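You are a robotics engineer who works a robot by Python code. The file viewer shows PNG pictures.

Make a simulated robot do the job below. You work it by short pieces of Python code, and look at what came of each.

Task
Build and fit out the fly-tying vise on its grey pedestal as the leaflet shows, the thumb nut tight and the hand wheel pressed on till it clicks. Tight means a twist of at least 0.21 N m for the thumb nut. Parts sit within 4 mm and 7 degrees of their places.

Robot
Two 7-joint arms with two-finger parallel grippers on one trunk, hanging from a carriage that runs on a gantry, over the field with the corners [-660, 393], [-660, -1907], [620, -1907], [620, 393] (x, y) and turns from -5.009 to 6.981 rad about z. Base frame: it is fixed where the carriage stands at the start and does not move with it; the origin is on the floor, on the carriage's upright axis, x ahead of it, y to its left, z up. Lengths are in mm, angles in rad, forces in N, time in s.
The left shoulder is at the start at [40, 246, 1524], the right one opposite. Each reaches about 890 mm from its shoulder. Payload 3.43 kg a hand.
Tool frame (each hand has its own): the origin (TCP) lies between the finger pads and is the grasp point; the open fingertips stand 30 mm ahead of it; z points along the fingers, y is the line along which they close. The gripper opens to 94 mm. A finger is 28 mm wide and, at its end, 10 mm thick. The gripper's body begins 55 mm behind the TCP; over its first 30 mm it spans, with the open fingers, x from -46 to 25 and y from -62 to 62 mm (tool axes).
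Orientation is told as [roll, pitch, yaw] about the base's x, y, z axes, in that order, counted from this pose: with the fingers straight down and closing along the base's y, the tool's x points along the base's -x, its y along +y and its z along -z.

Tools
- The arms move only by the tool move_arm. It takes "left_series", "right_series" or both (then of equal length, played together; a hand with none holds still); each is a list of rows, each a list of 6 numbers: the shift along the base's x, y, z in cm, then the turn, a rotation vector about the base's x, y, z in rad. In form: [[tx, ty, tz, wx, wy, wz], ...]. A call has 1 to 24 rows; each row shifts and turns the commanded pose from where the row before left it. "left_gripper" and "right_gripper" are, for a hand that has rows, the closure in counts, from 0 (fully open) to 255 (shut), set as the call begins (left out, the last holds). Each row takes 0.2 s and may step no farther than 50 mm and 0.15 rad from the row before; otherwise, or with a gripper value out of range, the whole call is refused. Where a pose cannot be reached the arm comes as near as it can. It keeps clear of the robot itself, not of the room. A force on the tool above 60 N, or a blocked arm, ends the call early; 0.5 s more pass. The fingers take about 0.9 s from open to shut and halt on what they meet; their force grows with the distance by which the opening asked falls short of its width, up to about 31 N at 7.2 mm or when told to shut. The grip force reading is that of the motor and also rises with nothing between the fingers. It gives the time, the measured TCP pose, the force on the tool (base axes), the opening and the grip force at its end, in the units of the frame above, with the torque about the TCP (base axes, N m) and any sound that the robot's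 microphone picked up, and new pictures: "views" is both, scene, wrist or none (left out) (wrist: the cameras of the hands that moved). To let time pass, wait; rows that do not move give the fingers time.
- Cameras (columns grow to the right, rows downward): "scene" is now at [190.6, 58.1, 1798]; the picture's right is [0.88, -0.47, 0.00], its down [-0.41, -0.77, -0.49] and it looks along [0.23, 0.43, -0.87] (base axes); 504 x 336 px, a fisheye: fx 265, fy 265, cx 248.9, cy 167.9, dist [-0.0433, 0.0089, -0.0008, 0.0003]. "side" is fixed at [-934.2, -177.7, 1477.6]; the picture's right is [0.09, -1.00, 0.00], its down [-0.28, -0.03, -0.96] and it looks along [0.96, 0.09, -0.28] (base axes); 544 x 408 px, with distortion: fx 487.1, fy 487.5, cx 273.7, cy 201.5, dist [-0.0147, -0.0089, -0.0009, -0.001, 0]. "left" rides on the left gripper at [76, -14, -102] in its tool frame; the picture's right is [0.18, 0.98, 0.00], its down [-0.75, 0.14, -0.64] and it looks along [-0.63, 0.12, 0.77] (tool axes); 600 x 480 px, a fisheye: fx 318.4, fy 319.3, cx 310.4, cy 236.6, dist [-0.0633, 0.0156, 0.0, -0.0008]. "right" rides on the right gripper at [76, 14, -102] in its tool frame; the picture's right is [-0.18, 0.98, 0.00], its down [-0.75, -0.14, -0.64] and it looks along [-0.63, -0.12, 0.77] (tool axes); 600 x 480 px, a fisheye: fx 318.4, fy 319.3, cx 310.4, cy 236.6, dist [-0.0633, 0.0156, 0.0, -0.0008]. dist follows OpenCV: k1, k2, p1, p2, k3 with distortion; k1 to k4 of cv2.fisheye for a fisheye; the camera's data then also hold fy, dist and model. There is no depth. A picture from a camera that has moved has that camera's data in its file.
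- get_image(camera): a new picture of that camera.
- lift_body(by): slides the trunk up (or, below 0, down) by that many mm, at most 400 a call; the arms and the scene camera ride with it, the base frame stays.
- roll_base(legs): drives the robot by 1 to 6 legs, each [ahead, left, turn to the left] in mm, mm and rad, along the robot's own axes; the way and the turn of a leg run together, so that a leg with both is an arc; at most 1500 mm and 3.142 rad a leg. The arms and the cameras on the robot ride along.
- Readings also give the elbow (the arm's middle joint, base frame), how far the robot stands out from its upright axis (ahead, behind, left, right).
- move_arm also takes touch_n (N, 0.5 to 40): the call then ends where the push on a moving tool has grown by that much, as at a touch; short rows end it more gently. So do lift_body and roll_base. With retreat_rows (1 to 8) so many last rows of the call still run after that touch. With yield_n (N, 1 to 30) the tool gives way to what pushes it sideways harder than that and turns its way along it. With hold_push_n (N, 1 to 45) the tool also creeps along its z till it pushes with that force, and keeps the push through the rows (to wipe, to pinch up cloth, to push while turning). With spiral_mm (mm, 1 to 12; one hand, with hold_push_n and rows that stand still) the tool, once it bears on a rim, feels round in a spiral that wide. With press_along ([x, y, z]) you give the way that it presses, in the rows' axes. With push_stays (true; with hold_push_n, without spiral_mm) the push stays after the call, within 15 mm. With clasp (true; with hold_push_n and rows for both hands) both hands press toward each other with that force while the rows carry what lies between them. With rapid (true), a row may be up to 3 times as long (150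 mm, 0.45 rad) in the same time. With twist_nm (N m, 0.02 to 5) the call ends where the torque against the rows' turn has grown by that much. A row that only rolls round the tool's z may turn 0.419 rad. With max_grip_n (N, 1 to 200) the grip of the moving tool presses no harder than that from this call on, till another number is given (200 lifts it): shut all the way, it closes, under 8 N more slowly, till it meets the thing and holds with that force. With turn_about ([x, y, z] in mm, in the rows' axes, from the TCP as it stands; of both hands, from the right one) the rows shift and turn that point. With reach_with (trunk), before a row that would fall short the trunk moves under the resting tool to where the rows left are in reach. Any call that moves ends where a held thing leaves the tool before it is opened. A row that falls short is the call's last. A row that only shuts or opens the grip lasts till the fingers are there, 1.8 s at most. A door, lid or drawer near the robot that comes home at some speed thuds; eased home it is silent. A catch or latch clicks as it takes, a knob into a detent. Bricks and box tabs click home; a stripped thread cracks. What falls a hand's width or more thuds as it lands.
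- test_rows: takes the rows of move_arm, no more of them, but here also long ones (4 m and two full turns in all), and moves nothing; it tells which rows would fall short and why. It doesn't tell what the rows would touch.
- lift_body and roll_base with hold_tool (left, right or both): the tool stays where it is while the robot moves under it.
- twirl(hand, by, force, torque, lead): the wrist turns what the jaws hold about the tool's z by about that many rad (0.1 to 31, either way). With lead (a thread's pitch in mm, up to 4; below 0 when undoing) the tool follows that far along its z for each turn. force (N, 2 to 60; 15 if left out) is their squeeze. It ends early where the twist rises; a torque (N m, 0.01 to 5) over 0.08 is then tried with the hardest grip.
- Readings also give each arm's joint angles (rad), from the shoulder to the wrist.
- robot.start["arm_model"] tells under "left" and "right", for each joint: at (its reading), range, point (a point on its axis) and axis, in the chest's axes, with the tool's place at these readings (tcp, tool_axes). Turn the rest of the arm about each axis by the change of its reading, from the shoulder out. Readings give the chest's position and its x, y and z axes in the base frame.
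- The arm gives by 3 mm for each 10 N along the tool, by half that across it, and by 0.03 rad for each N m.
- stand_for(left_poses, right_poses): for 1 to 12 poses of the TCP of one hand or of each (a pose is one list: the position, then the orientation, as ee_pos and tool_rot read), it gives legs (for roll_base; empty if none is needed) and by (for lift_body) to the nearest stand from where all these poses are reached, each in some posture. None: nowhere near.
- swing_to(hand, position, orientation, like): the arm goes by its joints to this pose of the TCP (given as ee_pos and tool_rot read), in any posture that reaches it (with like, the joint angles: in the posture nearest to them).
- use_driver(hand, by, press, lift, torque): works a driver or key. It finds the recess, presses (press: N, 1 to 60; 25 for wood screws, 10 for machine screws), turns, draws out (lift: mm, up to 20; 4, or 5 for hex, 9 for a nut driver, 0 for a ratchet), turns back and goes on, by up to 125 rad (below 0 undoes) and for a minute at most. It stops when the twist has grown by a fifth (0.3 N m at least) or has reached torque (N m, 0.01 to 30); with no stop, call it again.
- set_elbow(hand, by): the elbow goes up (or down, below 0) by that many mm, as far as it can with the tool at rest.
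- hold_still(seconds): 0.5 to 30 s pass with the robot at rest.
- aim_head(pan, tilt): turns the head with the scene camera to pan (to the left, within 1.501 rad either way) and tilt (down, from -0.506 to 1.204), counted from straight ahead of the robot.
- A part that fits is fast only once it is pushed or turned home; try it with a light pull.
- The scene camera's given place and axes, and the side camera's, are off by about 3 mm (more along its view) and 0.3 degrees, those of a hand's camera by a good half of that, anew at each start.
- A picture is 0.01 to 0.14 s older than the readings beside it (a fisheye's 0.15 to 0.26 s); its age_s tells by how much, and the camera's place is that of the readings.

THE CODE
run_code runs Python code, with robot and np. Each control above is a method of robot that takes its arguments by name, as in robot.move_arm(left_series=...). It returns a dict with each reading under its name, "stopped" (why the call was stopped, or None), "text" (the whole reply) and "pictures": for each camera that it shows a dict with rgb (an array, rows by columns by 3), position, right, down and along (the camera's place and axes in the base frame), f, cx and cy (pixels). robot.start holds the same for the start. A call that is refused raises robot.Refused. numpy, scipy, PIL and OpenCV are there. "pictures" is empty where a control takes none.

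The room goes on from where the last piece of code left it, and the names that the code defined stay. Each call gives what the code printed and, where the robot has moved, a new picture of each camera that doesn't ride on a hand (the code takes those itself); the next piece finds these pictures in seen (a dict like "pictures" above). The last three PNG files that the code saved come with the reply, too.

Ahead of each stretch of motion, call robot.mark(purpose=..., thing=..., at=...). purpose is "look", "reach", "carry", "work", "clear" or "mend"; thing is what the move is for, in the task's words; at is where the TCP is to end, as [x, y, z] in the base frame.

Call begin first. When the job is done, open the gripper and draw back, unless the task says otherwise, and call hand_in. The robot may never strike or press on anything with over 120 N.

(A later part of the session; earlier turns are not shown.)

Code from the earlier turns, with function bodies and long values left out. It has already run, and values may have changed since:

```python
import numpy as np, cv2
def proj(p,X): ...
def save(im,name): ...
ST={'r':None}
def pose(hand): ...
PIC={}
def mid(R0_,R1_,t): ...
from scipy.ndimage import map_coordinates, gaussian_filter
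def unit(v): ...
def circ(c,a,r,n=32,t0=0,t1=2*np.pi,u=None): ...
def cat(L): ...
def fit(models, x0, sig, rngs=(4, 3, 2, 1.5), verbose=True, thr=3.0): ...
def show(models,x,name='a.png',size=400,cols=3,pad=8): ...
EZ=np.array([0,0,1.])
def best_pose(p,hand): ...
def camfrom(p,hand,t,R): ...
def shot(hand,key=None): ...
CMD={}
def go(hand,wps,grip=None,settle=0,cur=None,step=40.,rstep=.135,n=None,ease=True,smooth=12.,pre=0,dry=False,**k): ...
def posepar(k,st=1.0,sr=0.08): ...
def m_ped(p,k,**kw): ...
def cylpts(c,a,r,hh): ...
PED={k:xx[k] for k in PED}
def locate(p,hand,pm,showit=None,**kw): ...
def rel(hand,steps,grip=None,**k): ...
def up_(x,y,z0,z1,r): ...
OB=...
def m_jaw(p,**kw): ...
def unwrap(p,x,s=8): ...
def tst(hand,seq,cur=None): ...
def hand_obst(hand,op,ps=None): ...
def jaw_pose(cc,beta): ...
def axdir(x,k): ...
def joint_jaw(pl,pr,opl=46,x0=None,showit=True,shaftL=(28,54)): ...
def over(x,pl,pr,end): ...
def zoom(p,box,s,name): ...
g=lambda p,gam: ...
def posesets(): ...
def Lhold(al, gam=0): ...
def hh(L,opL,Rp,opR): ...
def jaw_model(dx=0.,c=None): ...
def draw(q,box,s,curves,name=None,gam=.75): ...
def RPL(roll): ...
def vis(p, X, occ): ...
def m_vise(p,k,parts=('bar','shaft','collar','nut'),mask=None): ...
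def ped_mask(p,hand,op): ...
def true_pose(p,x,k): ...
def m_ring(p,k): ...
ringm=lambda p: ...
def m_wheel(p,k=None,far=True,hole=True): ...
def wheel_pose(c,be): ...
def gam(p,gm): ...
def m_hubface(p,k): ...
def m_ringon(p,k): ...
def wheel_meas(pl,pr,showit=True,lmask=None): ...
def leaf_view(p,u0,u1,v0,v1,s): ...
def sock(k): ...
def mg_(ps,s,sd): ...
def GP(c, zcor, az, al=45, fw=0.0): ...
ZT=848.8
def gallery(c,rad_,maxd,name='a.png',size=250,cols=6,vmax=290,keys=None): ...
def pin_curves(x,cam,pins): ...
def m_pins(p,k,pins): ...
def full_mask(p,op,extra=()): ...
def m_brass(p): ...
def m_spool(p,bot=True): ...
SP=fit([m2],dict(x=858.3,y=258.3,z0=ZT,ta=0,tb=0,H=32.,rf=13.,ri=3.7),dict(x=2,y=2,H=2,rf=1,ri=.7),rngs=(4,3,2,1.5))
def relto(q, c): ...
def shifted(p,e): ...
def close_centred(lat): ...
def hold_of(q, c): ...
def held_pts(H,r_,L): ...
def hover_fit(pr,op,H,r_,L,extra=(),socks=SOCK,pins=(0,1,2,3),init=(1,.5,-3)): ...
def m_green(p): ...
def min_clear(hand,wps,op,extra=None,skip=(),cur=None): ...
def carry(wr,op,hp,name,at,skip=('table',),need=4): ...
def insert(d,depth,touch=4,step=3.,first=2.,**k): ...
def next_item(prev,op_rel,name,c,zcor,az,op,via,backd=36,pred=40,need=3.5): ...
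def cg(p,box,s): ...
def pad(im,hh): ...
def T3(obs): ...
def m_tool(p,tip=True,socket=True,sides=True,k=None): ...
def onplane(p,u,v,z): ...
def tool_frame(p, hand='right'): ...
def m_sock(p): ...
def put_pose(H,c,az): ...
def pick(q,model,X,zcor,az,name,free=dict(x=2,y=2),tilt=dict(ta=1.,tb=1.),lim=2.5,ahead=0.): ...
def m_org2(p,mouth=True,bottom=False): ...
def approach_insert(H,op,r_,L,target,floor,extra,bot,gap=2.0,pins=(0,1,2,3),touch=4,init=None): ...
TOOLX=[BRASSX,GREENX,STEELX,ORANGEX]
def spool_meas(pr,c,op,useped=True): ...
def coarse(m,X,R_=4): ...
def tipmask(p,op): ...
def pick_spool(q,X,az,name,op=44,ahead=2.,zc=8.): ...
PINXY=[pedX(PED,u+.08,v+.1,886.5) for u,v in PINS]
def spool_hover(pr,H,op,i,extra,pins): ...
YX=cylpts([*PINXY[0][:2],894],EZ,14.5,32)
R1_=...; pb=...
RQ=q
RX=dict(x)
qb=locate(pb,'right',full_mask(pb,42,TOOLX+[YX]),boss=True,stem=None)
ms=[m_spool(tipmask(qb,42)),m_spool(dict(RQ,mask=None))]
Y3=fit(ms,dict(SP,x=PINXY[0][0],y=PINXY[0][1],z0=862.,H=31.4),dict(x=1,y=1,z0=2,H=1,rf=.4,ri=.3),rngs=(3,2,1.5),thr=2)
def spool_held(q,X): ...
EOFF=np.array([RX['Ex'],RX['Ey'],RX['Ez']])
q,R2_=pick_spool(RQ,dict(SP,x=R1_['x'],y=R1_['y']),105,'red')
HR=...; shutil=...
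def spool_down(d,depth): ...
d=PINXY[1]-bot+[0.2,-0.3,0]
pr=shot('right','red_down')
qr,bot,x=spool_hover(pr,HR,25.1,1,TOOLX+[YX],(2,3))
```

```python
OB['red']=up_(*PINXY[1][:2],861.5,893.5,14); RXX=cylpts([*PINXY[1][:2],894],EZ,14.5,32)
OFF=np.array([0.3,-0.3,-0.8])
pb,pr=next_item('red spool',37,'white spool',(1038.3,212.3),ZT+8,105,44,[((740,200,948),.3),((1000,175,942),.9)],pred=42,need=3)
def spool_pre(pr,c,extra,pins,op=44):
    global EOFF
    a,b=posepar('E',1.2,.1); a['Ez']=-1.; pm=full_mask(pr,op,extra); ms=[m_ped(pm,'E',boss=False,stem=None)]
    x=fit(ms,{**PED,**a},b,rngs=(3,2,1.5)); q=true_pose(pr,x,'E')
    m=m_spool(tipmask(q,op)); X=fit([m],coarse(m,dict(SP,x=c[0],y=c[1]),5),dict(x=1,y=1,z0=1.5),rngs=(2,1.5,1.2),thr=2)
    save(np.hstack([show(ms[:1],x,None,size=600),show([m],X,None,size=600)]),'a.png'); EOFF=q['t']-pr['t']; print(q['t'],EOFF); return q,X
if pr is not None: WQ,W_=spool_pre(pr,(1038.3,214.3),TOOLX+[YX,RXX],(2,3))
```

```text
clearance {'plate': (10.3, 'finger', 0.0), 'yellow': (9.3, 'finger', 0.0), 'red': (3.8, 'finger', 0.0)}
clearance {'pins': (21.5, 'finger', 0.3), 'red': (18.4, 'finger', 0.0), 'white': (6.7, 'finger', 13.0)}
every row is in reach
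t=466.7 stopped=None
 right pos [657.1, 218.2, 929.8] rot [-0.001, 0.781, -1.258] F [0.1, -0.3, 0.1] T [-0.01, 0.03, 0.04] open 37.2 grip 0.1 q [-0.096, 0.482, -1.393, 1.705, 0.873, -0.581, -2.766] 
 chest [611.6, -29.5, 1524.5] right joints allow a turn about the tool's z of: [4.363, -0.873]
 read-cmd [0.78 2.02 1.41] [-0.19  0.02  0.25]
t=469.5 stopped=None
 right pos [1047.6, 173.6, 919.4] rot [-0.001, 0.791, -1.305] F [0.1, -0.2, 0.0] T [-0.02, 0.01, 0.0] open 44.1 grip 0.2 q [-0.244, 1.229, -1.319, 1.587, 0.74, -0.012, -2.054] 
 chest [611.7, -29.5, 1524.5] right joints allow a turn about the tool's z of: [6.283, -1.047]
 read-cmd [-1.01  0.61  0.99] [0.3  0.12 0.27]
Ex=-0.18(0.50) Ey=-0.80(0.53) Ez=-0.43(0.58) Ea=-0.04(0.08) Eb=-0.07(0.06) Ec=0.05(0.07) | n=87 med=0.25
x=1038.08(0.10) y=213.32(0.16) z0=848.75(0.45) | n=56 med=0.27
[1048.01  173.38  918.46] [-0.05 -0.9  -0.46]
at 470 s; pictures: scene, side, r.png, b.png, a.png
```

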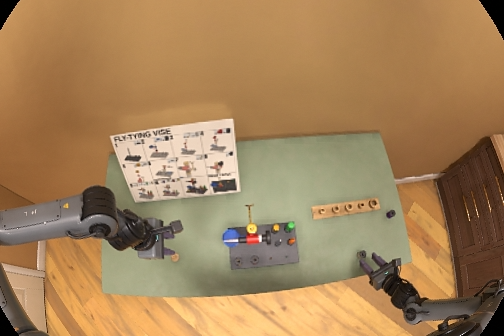

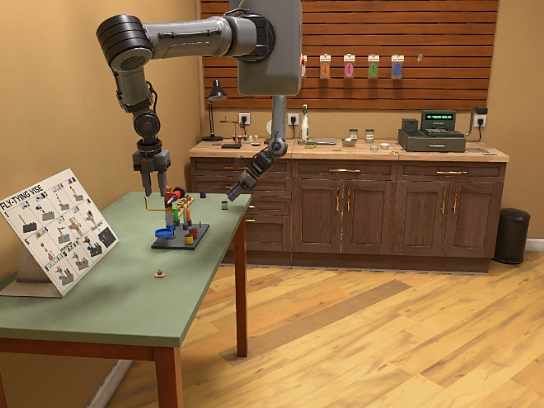

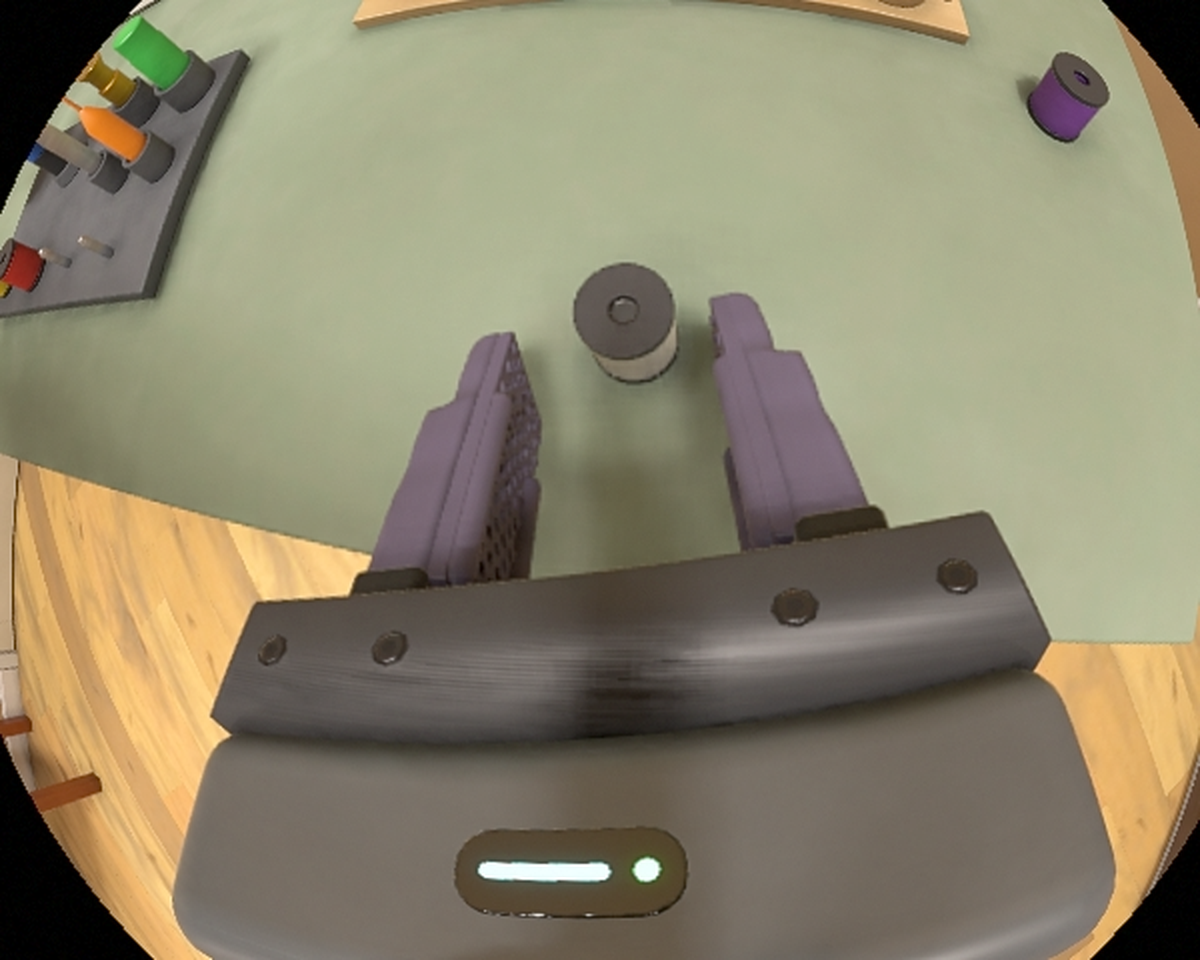

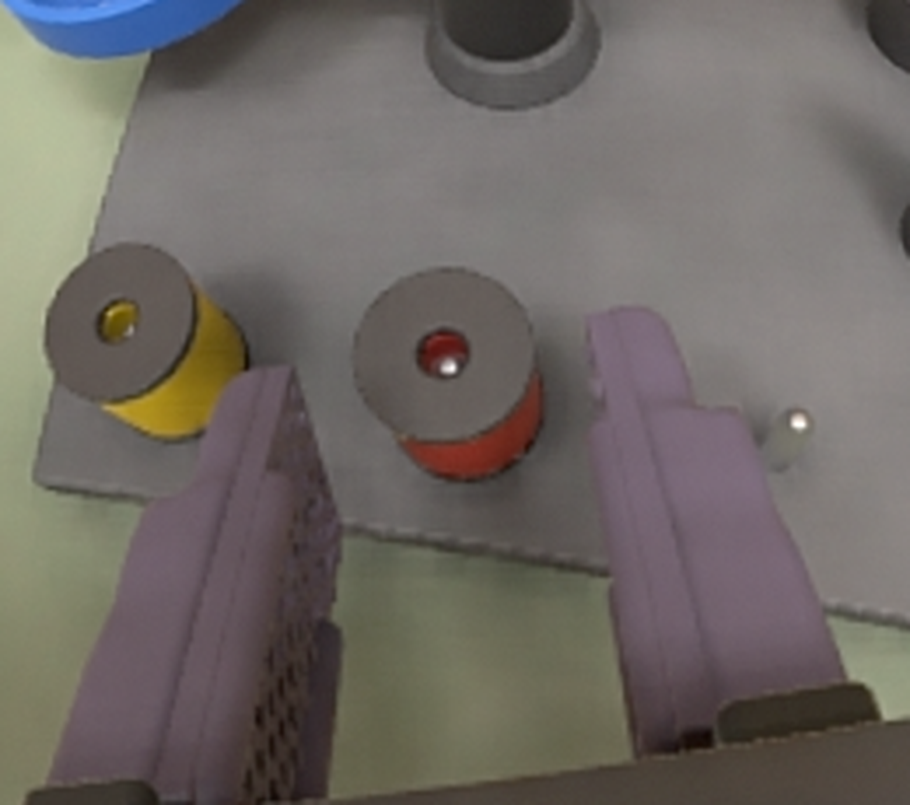

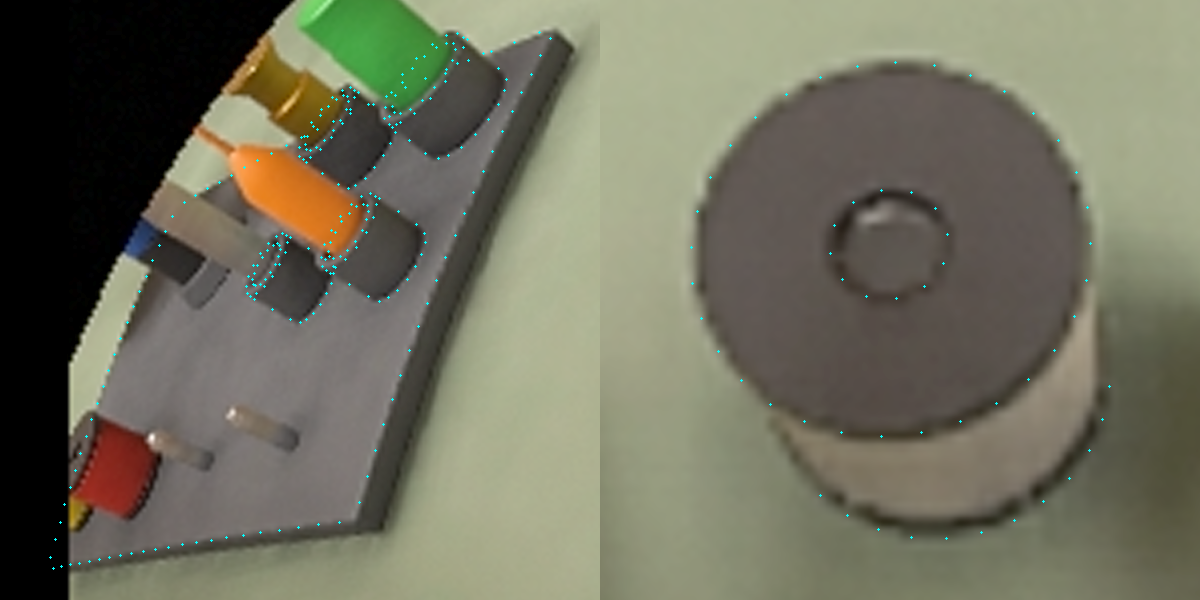

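```python
q,W2=pick_spool(WQ,dict(SP,x=W_['x'],y=W_['y']),105,'white',ahead=2.5)
if q is not None:
    HW=spool_held(q,W2); OB.pop('white',None); OFF=np.array([0.8,-0.6,-1.0])
    tP,RPp=put_pose(HW,PINXY[2]+[0,0,6],105); tP=tP-OFF; t0_,R0r=CMD['right']
    wr=[(t0_+[0,0,40],R0r,25),(np.array([830,218,948.]),mid(R0r,RPp,.5)),(tP+[20,-8,14],RPp),(tP,RPp,15)]
    pr=carry(wr,26,held_pts(HW,14,31),'white spool',tP-[0,0,31])
    if pr is not None:
        shutil.copy('a.png','b.png'); qr,bot,x=spool_hover(pr,HW,ST['r']['right_opening'],2,TOOLX+[YX,RXX],(3,))
```

```text
t=470.8 stopped=None
 right pos [1042.3, 200.1, 889.5] rot [-0.001, 0.791, -1.305] F [-1.4, 0.2, -0.1] T [0.01, 0.02, 0.0] open 44.1 grip 0.1 q [-0.182, 1.134, -1.297, 1.47, 0.658, 0.003, -2.046] 
 chest [611.7, -29.5, 1524.5] right joints allow a turn about the tool's z of: [6.283, -1.047]
 read-cmd [0.04 0.52 1.64] [0.3  0.12 0.27]
x=1037.58(0.05) y=212.78(0.05) | n=56 med=0.23
before closing -0.49 2.21 856.8
t=472.6 stopped=None
 right pos [1041.8, 200.2, 889.5] rot [0.001, 0.788, -1.311] F [0.4, -0.5, -0.1] T [-0.01, 0.01, 0.01] open 25.4 grip 31.4 q [-0.182, 1.133, -1.295, 1.473, 0.661, -0.003, -2.046] 
 chest [611.7, -29.5, 1524.5] right joints allow a turn about the tool's z of: [6.283, -1.047]
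x=1037.33(0.24) y=213.43(0.11) ta=1.36(0.46) tb=-2.01(0.24) | n=35 med=0.25
held (-0.62, 3.6, 857.4)
x=1037.28(0.25) y=213.66(0.13) z0=846.20(0.54) ta=0.31(0.45) tb=-0.65(0.29) | n=36 med=0.29
{'c': array([-19.23,  -0.63,  40.61]), 'a': array([ 0.71,  0.  , -0.71])}
clearance {'pins': (12.9, 'held', 13.0), 'steel': (24.3, 'finger', 13.0), 'red': (23.5, 'finger', 13.0)}
every row is in reach
t=475.7 stopped=None
 right pos [703.9, 237.6, 937.3] rot [0.002, 0.79, -1.31] F [0.2, 0.1, 0.2] T [0.03, -0.02, -0.03] open 25.4 grip 30.9 q [-0.089, 0.592, -1.351, 1.77, 0.841, -0.588, -2.69] 
 chest [611.8, -29.5, 1524.8] right joints allow a turn about the tool's z of: [4.887, -0.873]
 read-cmd [-0.28 -0.95  1.53] [ 0.1   0.02 -0.21]
Ex=1.04(0.33) Ey=-0.37(0.31) Ez=-1.32(0.22) Ea=0.03(0.08) Eb=0.07(0.07) Ec=-0.12(0.05) | n=94 med=0.19
bottom [700.76 252.22 893.03] pin [700.47 252.51 886.5 ] axis [ 0. -0.  1.]
x=700.70(0.20) y=252.40(0.11) ta=0.84(0.40) tb=-0.77(0.24) | n=37 med=0.23
at 476 s; pictures: scene, side, b.png, a.png
```

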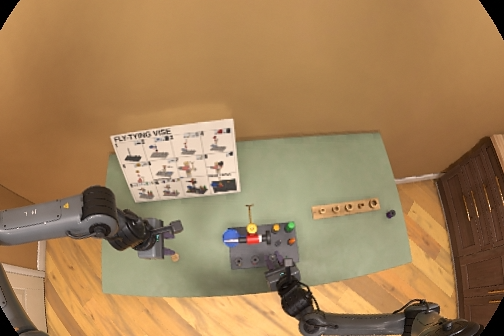

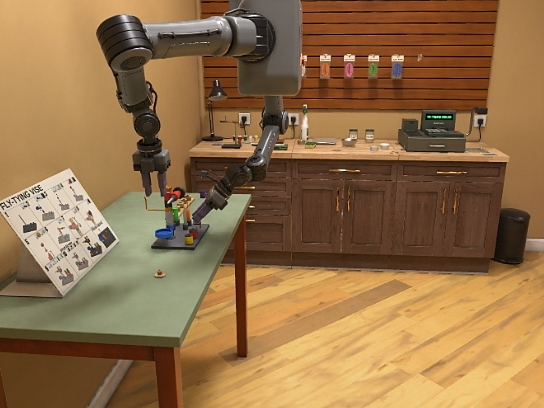

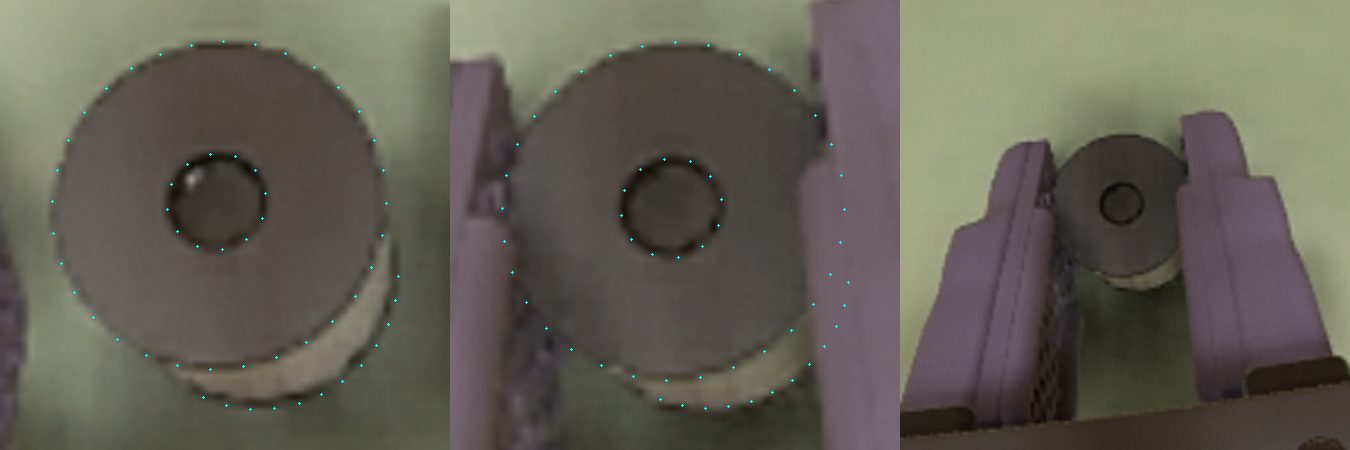

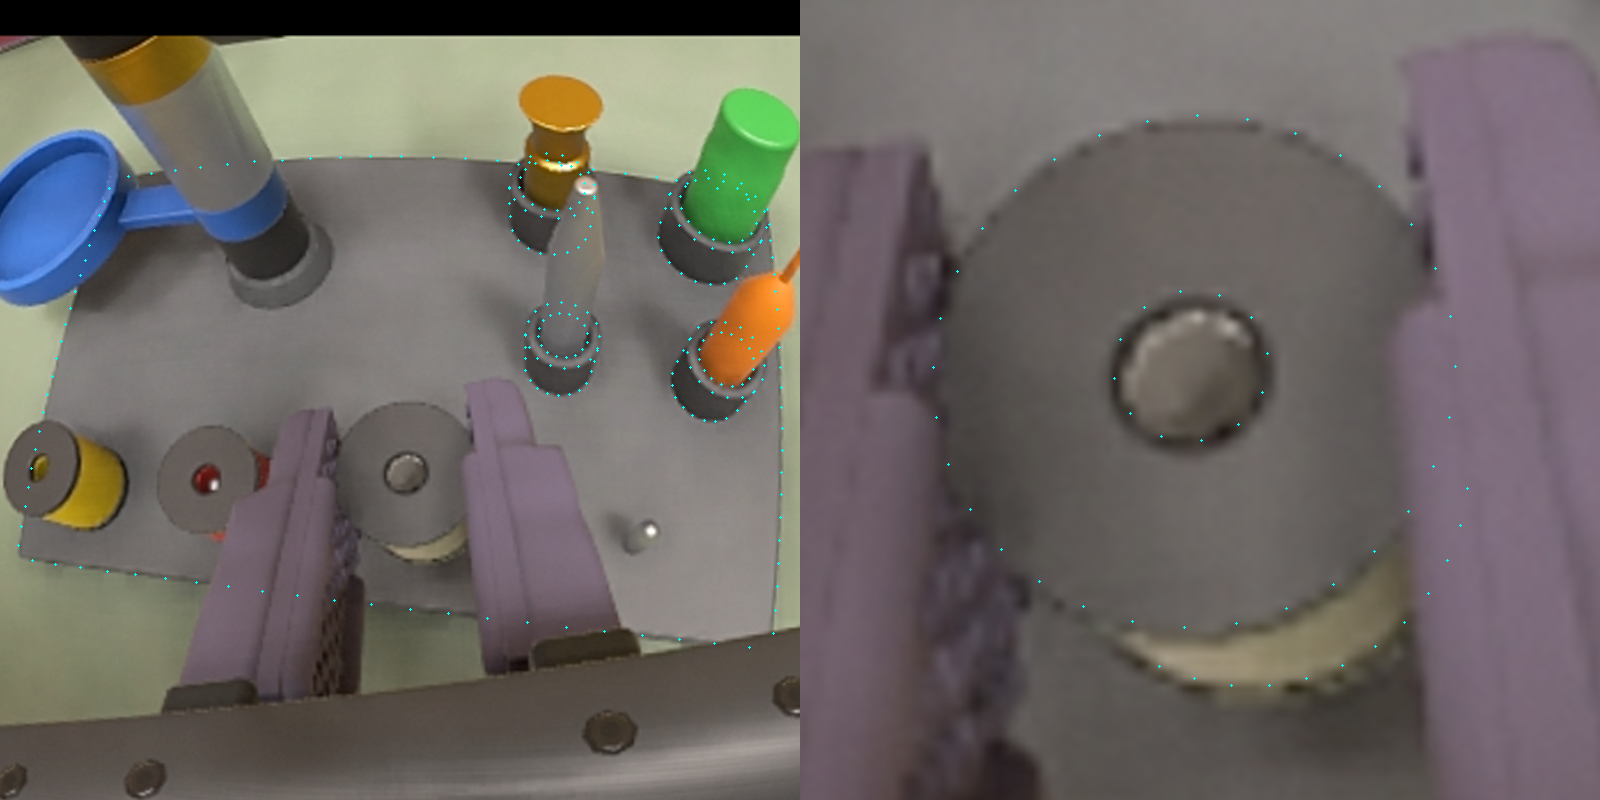

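```python
def m_hole(p):
    def f(x):
        c=np.array([x['x'],x['y'],x['z0']+x['H']]); u=unit((p['position']-c)*[1,1,0])
        return (p,*cat([circ(c,EZ,x['rf'],14,2.2,2*np.pi-2.2,u=u)]))
    return f
def dark_centre(p,c,r_):
    # centre of the dark ring round the spool's hole
    best=[]; im=gaussian_filter(p['rgb'].astype(float).sum(2),.4)
    for dx in np.arange(-2,2.01,.1):
        for dy in np.arange(-2,2.01,.1):
            uv=proj(p,circ(c+[dx,dy,0],EZ,r_,32)[0]); best.append((map_coordinates(im,[uv[:,1],uv[:,0]],order=1).mean(),dx,dy))
    b=min(best); return c+[b[1],b[2],0]
zb=qr['t'][2]-41.0; cw=dark_centre(qr,np.array([bot[0],bot[1],zb+31.5]),3.85); print(cw,bot,PINXY[2])
draw(qr,(270,150,345,230),11,[(circ(cw,EZ,3.85,24)[0],(0,255,255)),(circ(cw,EZ,14.05,40)[0],(0,255,255)),(circ(cw-EZ*31.5,EZ,14.05,40)[0],(255,255,0))],'a.png');
```

```text
[701.36 251.22 925.76] [700.76 252.22 893.03] [700.47 252.51 886.5 ]
at 476 s; pictures: a.png
```

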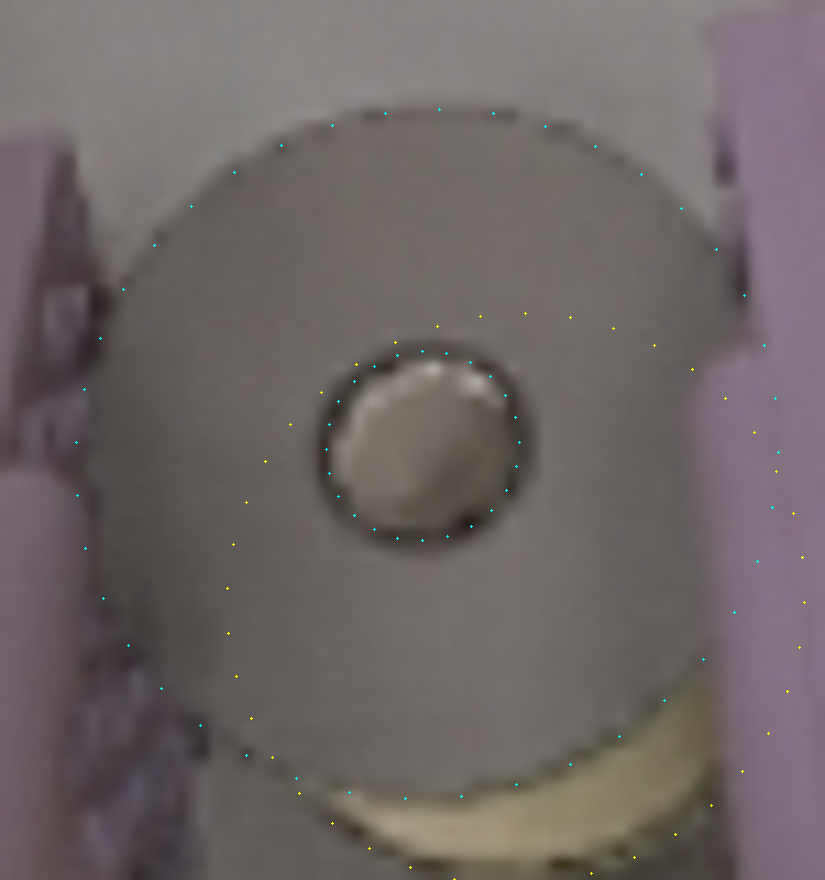

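```python
HW=hold_of(qr,cw-EZ*31.5); bot=cw-EZ*31.5
r=spool_down(PINXY[2]-bot+[0,-0.1,0],bot[2]-861.5)
pr=shot('right','white_down'); qr,bot,x=spool_hover(pr,HW,25.4,2,TOOLX+[YX,RXX],(3,))
```

```text
t=476.2 stopped=None
 right pos [704.4, 239.3, 934.5] rot [0.002, 0.79, -1.31] F [0.3, -0.4, 1.3] T [-0.03, 0.02, 0.04] open 25.4 grip 31.1 q [-0.086, 0.586, -1.349, 1.761, 0.833, -0.586, -2.684] 
 chest [611.6, -29.4, 1524.8] right joints allow a turn about the tool's z of: [4.887, -0.873]
 read-cmd [ 1.11 -0.44  1.23] [ 0.1   0.02 -0.21]
t=479.3 stopped=stopped in row 13 (right hand): the force on the tool changed by as much as was asked; the commanded pose now lies on the row's line, as far along as the tool got
 right pos [703.9, 238.5, 903.4] rot [0.001, 0.79, -1.31] F [0.4, 0.1, -0.1] T [-0.01, 0.0, -0.01] open 25.7 grip 30.8 q [-0.079, 0.545, -1.346, 1.635, 0.791, -0.527, -2.616] 
 chest [611.7, -29.5, 1524.7] right joints allow a turn about the tool's z of: [4.363, -1.047] stopped in row 13 (right hand): the force on the tool changed by as much as was asked; the commanded pose now lies on the row's line, as far along as the tool got
went down 33.89999999999998 of 32.759910581523286
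Ex=0.47(0.26) Ey=0.21(0.23) Ez=-1.51(0.18) Ea=0.01(0.08) Eb=0.09(0.06) Ec=-0.09(0.05) | n=108 med=0.26
bottom [699.94 252.94 860.23] pin [700.47 252.51 886.5 ] axis [ 0. -0.  1.]
x=700.15(0.31) y=253.48(0.18) ta=0.14(0.57) tb=-0.60(0.35) | n=35 med=0.53
at 479 s; pictures: scene, side, a.png
```

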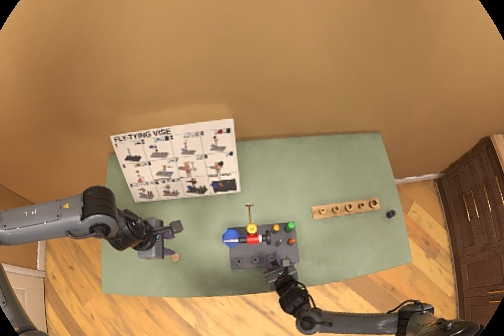

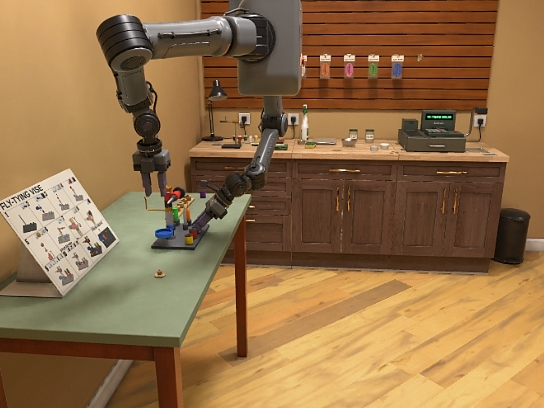

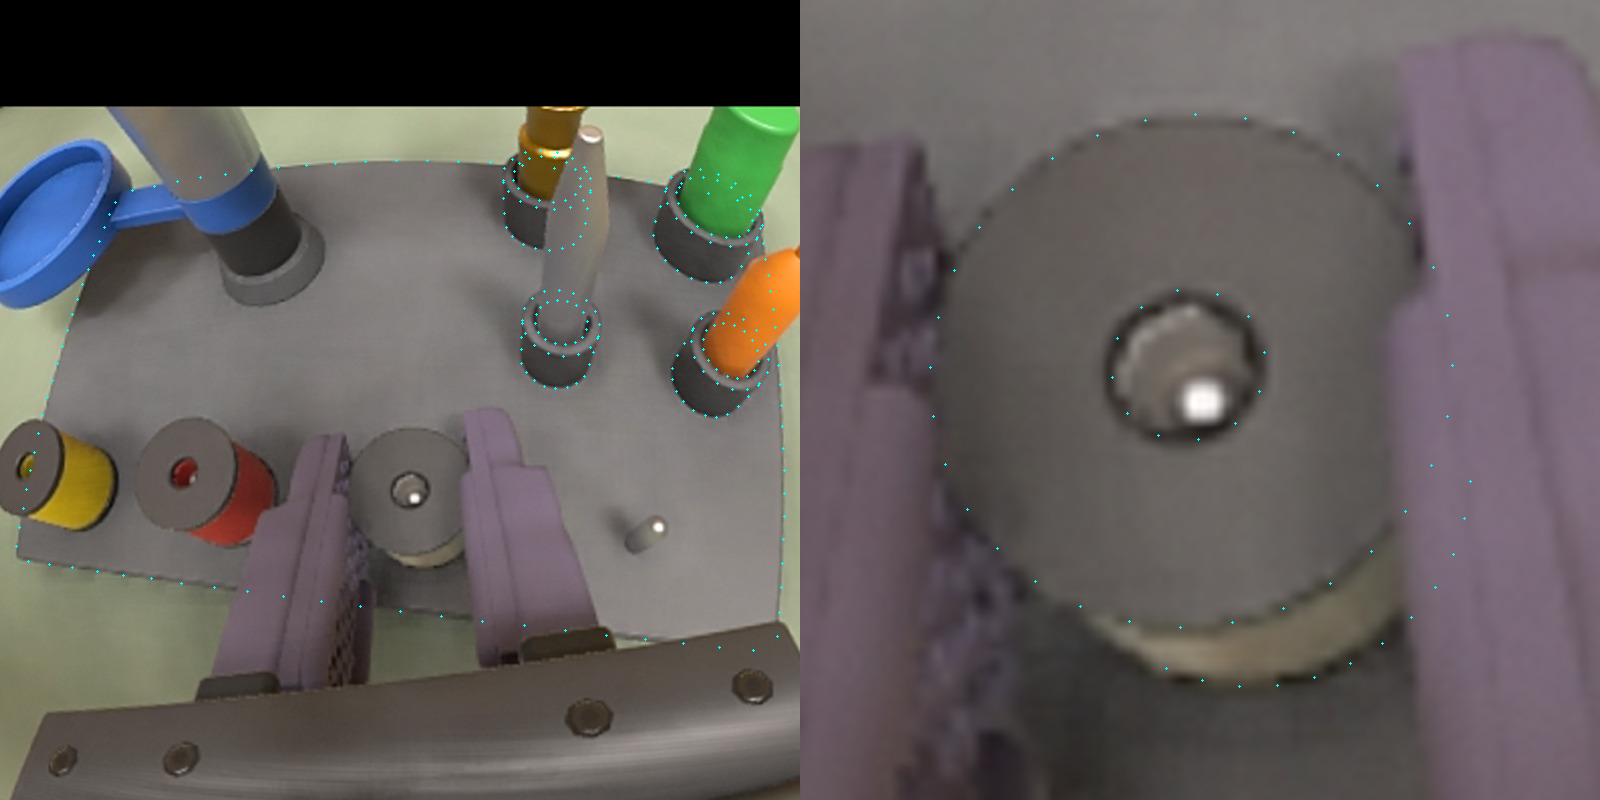

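```python
OB['white']=up_(*PINXY[2][:2],861.5,893.5,14); WXX=cylpts([*PINXY[2][:2],894],EZ,14.5,32)
p_=PIC['white_pre']; pc=T3([(WQ,(541,39.5)),(shifted(camfrom(PIC['yellow_pre'],'right',*best_pose(PIC['yellow_pre'],'right')),np.array([0,-.5,-.5])),(475.5,42.5))]); print('purple',pc,onplane(WQ,541,39.5,880))
pc=np.array([1203.5,346.]); OB['purple']=up_(*pc,ZT,ZT+32,14)
OFF=np.array([0.3,-0.3,-0.8])
pb,pr=next_item('white spool',37,'purple spool',pc-[0,2.5],ZT+8,95,44,[((800,205,948),.2),((1150,275,942),.9)],pred=42,need=3)
if pr is not None:
    EOFF=np.array([0,-.5,-.7]); PQ=shifted(pr,EOFF); m=m_spool(tipmask(PQ,44))
    P1=fit([m],coarse(m,dict(SP,x=pc[0],y=pc[1]),6),dict(x=1,y=1,z0=1.5),rngs=(2,1.5,1.2),thr=2); show([m],P1,'a.png',size=600)
```

```text
purple [1204.65  345.94  880.42] [1205.05  346.1   880.  ]
clearance {'plate': (10.8, 'finger', 0.0), 'red': (10.4, 'finger', 0.0), 'white': (4.2, 'finger', 0.0)}
clearance {'white': (19.4, 'finger', 0.3), 'pins': (23.5, 'finger', 0.7), 'purple': (7.5, 'finger', 15.3)}
every row is in reach
t=481.2 stopped=None
 right pos [708.0, 212.9, 927.8] rot [0.001, 0.788, -1.31] F [1.4, 1.0, 0.6] T [0.01, 0.01, -0.01] open 36.4 grip 0.1 q [-0.126, 0.593, -1.375, 1.754, 0.88, -0.543, -2.695] 
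 chest [611.7, -29.5, 1524.8] right joints allow a turn about the tool's z of: [5.236, -0.873]
 read-cmd [-2.46 -0.88 -0.94] [-0.11 -0.03 -0.  ]
t=484.6 stopped=None
 right pos [1206.7, 305.2, 917.5] rot [-0.001, 0.79, -1.482] F [-0.1, 0.4, -0.4] T [0.01, 0.03, -0.01] open 43.5 grip 0.0 q [-0.035, 1.189, -1.138, 1.157, 0.41, 0.18, -1.745] 
 chest [611.7, -29.5, 1524.8] right joints allow a turn about the tool's z of: [6.283, -1.396]
 read-cmd [-0.07  2.26 -0.91] [0.26 0.06 0.13]
x=1204.16(0.07) y=347.90(0.17) z0=847.69(0.43) | n=56 med=0.18
at 485 s; pictures: scene, side, r.png, b.png, a.png
```

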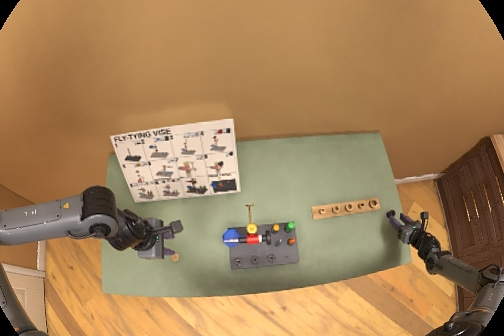

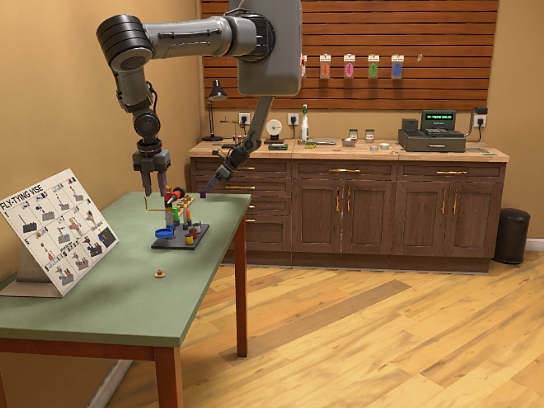

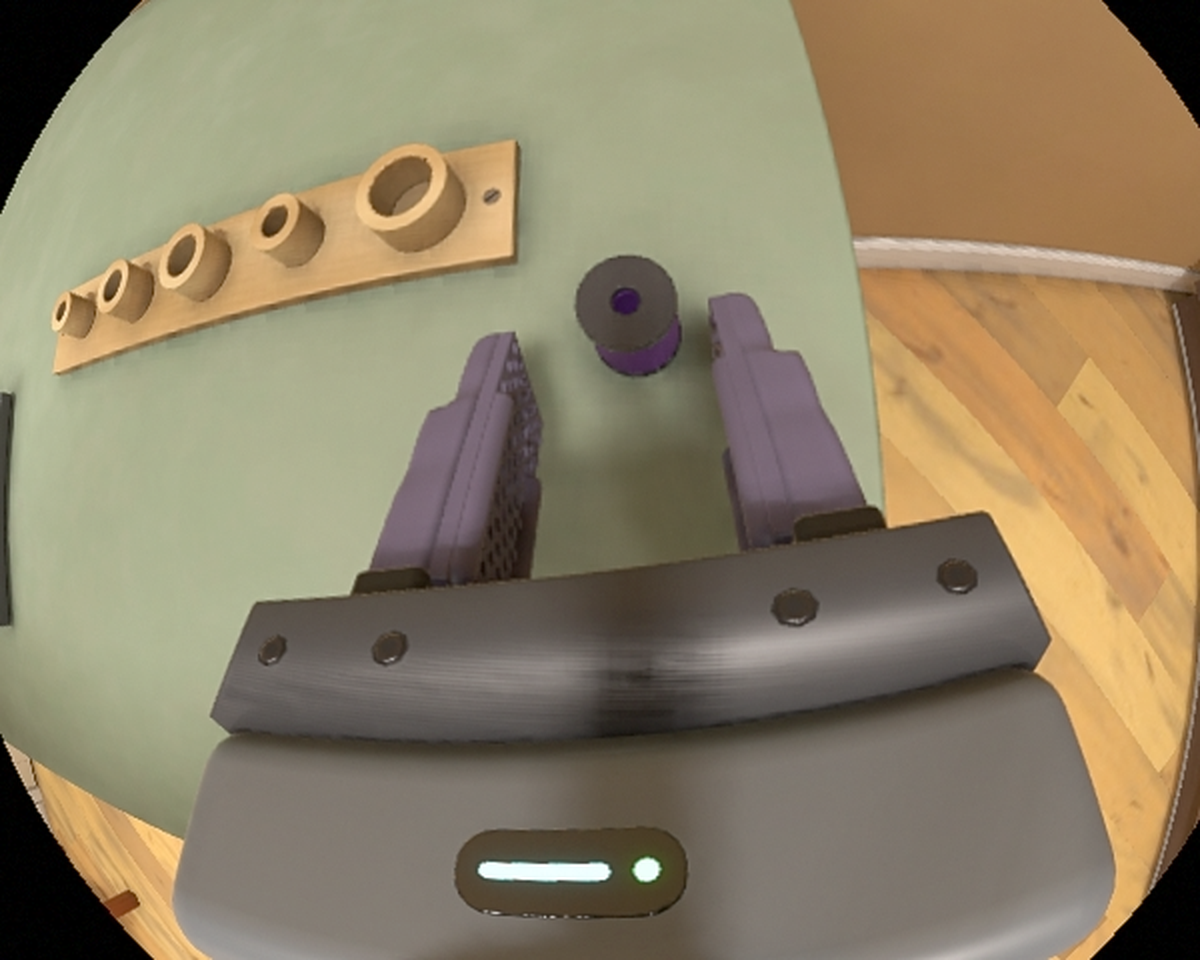

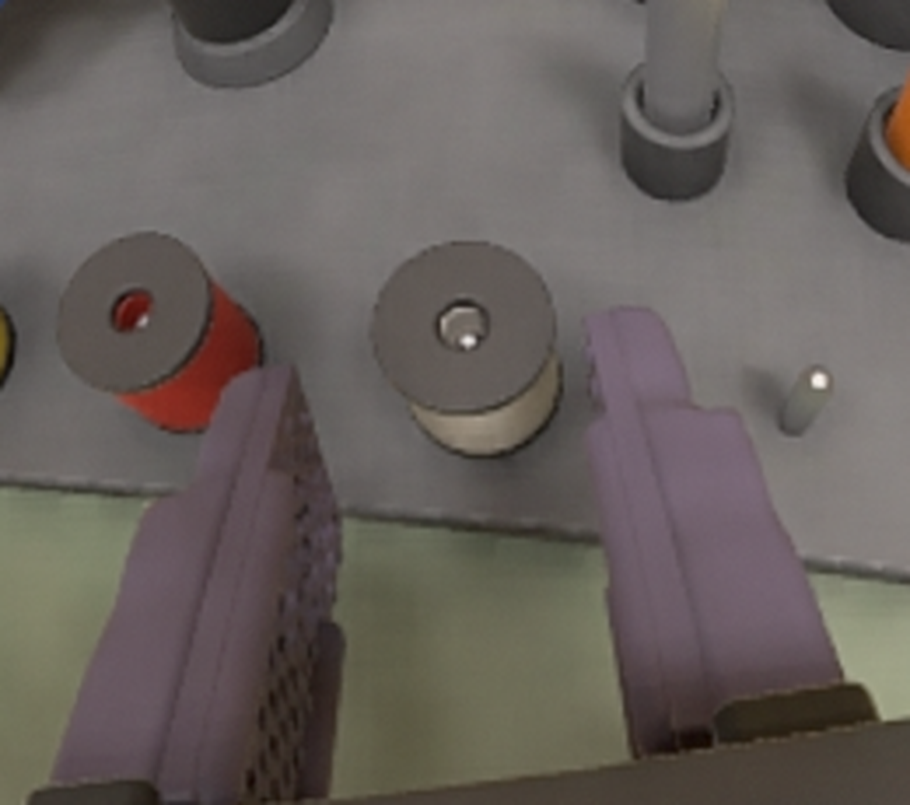

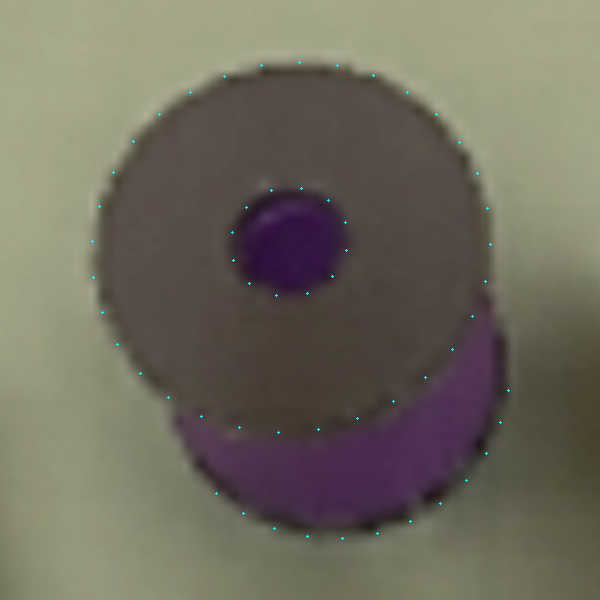

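```python
EOFF=EOFF+[0,0,0.6]; PQ=shifted(pr,EOFF)
q,P2=pick_spool(PQ,dict(SP,x=P1['x'],y=P1['y']-.1),95,'purple',ahead=2.5)
if q is not None:
    HP=spool_held(q,P2); OB.pop('purple',None); OFF=np.array([0.8,-0.8,-1.0])
    tP,RPp=put_pose(HP,PINXY[3]+[0,0,6],102); tP=tP-OFF; t0_,R0r=CMD['right']
    wr=[(t0_+[0,-4,40],R0r,25),(np.array([870,230,948.]),mid(R0r,RPp,.8)),(tP+[20,-8,14],RPp),(tP,RPp,15)]
    pr=carry(wr,26,held_pts(HP,14,31),'purple spool',tP-[0,0,31])
    if pr is not None:
        shutil.copy('a.png','b.png'); qr,bot,x=spool_hover(pr,HP,ST['r']['right_opening'],3,TOOLX+[YX,RXX,WXX],())
```

```text
t=486.0 stopped=None
 right pos [1205.7, 332.0, 889.4] rot [0.001, 0.79, -1.482] F [0.4, -0.5, -0.6] T [-0.02, 0.0, -0.01] open 43.5 grip 0.0 q [0.063, 1.058, -1.14, 0.97, 0.335, 0.248, -1.782] 
 chest [611.7, -29.5, 1524.8] right joints allow a turn about the tool's z of: [6.283, -1.92]
 read-cmd [-0.3  -0.38  0.5 ] [ 0.27 -0.02  0.05]
x=1205.21(0.05) y=346.57(0.05) | n=55 med=0.22
before closing 0.48 3.19 857.8
t=487.5 stopped=None
 right pos [1205.9, 332.0, 889.4] rot [0.001, 0.79, -1.482] F [0.1, 1.0, 0.3] T [-0.03, -0.01, -0.02] open 26.7 grip 30.6 q [0.063, 1.058, -1.14, 0.97, 0.335, 0.248, -1.782] 
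 chest [611.7, -29.5, 1524.8] right joints allow a turn about the tool's z of: [6.283, -1.92]
x=1204.79(0.32) y=347.02(0.18) ta=-0.24(0.63) tb=-0.06(0.37) | n=36 med=0.26
held (-0.07, 3.69, 857.9)
x=1204.82(0.26) y=346.95(0.20) z0=849.12(0.57) ta=-0.19(0.47) tb=-0.13(0.35) | n=36 med=0.25
{'c': array([-17.68,  -0.06,  38.74]), 'a': array([ 0.71,  0.  , -0.7 ])}
clearance {'pins': (12.7, 'held', 16.0), 'orange': (20.9, 'finger', 16.0), 'white': (21.2, 'finger', 16.0)}
every row is in reach
t=491.2 stopped=None
 right pos [756.9, 240.4, 930.6] rot [-0.001, 0.788, -1.363] F [-0.6, 0.2, -0.2] T [-0.01, -0.03, -0.02] open 26.7 grip 31.0 q [-0.089, 0.698, -1.349, 1.785, 0.827, -0.565, -2.574] 
 chest [611.3, -29.6, 1526.1] right joints allow a turn about the tool's z of: [5.585, -0.524]
 read-cmd [-0.93  1.7  -2.73] [-0.11  0.08 -0.11]
Ex=0.19(0.27) Ey=-0.65(0.30) Ez=-1.62(0.28) Ea=0.03(0.09) Eb=0.16(0.07) Ec=-0.07(0.05) | n=89 med=0.20
bottom [753.93 253.92 889.05] pin [755.47 252.62 886.5 ] axis [0. 0. 1.]
x=753.89(0.26) y=254.13(0.17) ta=0.10(0.50) tb=-0.18(0.33) | n=38 med=0.25
at 491 s; pictures: scene, side, b.png, a.png
```

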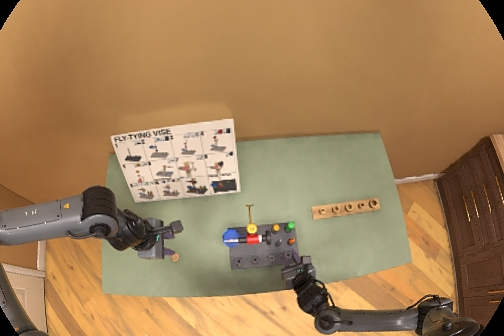

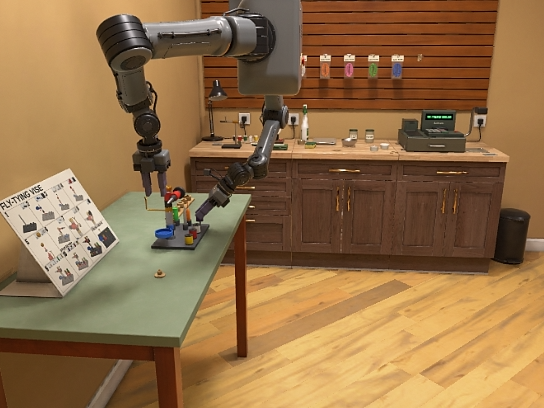

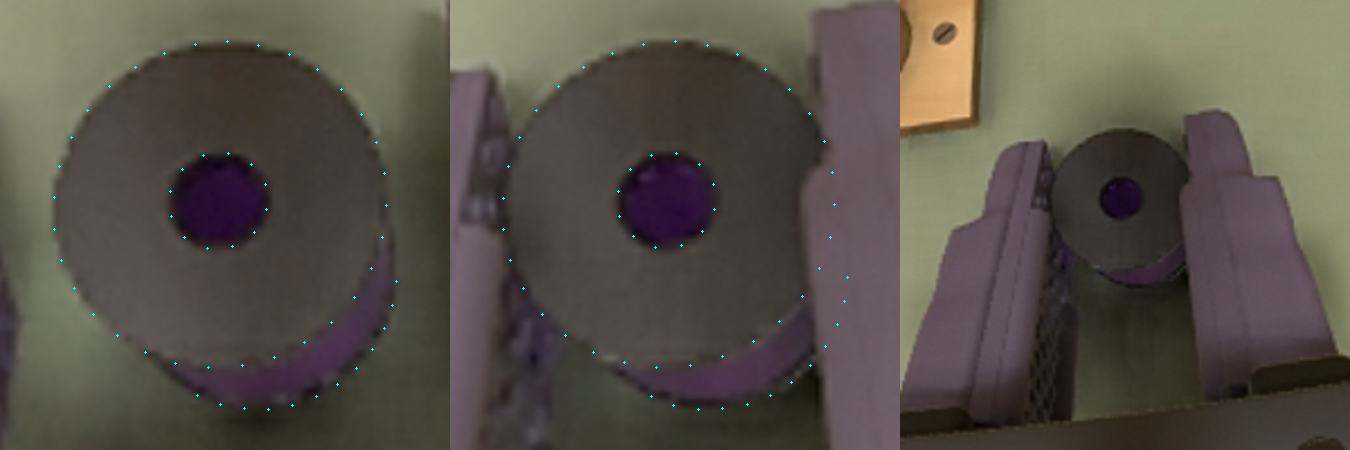

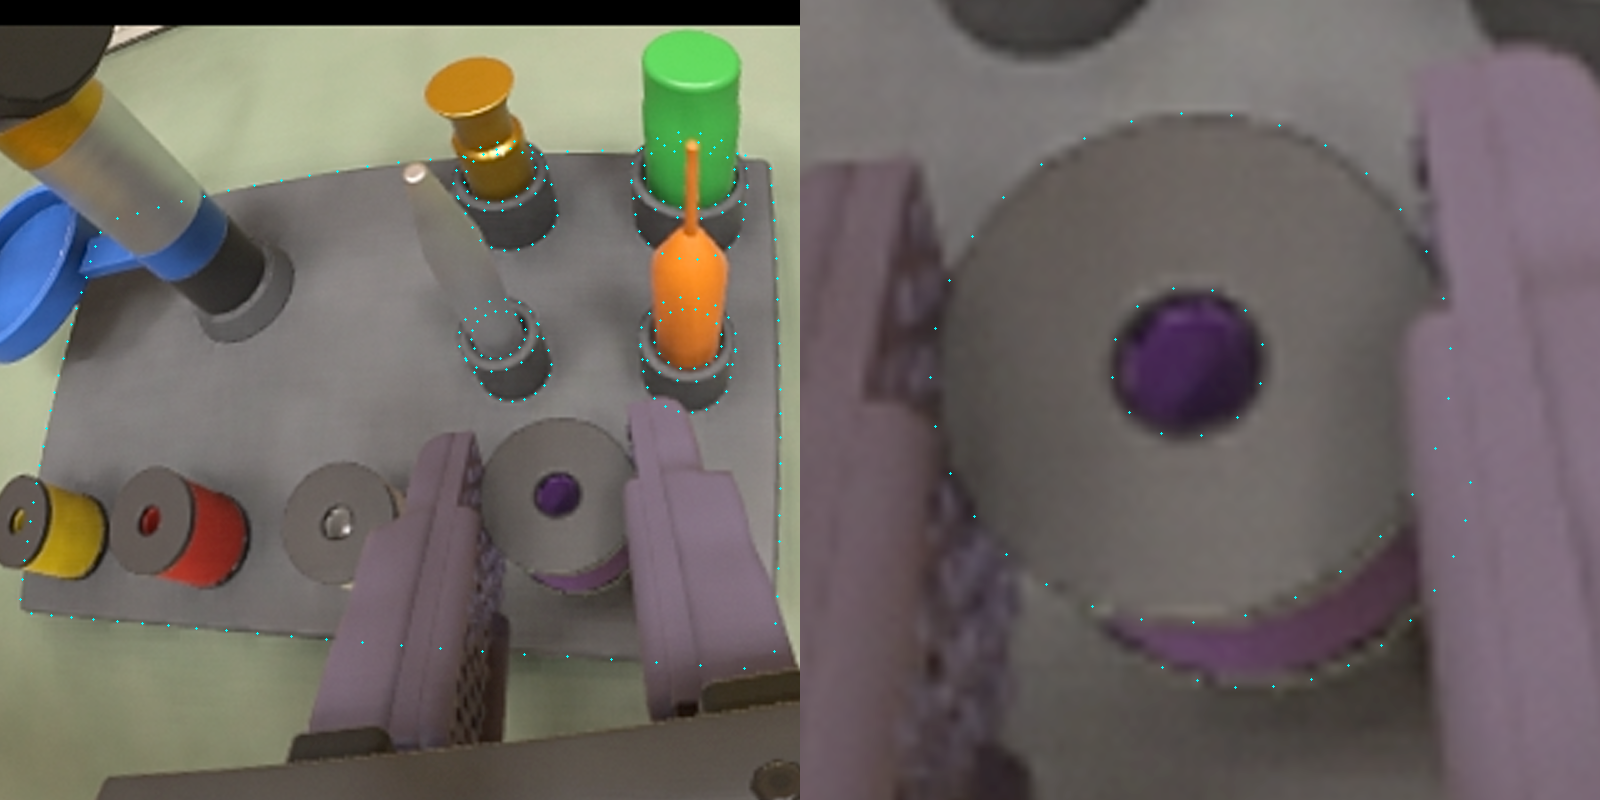

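```python
d=PINXY[3]-bot+[0.05,-0.2,0]; z0=pose('right')[0][2]; c0=CMD['right']
go('right',[(c0[0]+[d[0],d[1],0],c0[1])],ease=False)
r=rel('right',[(0,0,-3)]*10+[(0,0,-1.5)]*2,touch_n=6,yield_n=1.5); print('went down',z0-pose('right')[0][2],'of',bot[2]-861.5)
pr=shot('right','purple_down'); qr,bot,x=spool_hover(pr,HP,26.7,3,TOOLX+[YX,RXX,WXX],())
```

```text
t=491.8 stopped=None
 right pos [758.3, 237.4, 933.1] rot [-0.001, 0.786, -1.365] F [0.1, 0.2, 0.5] T [-0.03, 0.01, 0.0] open 26.7 grip 31.2 q [-0.091, 0.703, -1.349, 1.791, 0.831, -0.564, -2.576] 
 chest [611.3, -29.6, 1526.1] right joints allow a turn about the tool's z of: [5.76, -0.524]
 read-cmd [-1.11  0.2  -0.23] [-0.22  0.06 -0.23]
t=494.6 stopped=stopped in row 12 (right hand): the force on the tool changed by as much as was asked; the commanded pose now lies on the row's line, as far along as the tool got
 right pos [758.6, 238.1, 903.8] rot [0.0, 0.788, -1.365] F [-0.9, 0.6, 0.0] T [-0.01, 0.02, 0.02] open 26.7 grip 31.6 q [-0.086, 0.66, -1.347, 1.677, 0.794, -0.511, -2.519] 
 chest [611.3, -29.6, 1526.0] right joints allow a turn about the tool's z of: [5.236, -1.047] stopped in row 12 (right hand): the force on the tool changed by as much as was asked; the commanded pose now lies on the row's line, as far along as the tool got
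went down 26.800000000000068 of 27.550828176930622
Ex=0.34(0.21) Ey=-0.39(0.24) Ez=-2.15(0.25) Ea=0.05(0.08) Eb=0.15(0.06) Ec=-0.02(0.04) | n=106 med=0.24
bottom [755.61 252.52 861.13] pin [755.47 252.62 886.5 ] axis [0. 0. 1.]
x=755.55(0.30) y=252.68(0.20) ta=0.10(0.56) tb=-0.01(0.39) | n=38 med=0.34
at 495 s; pictures: scene, side, a.png
```

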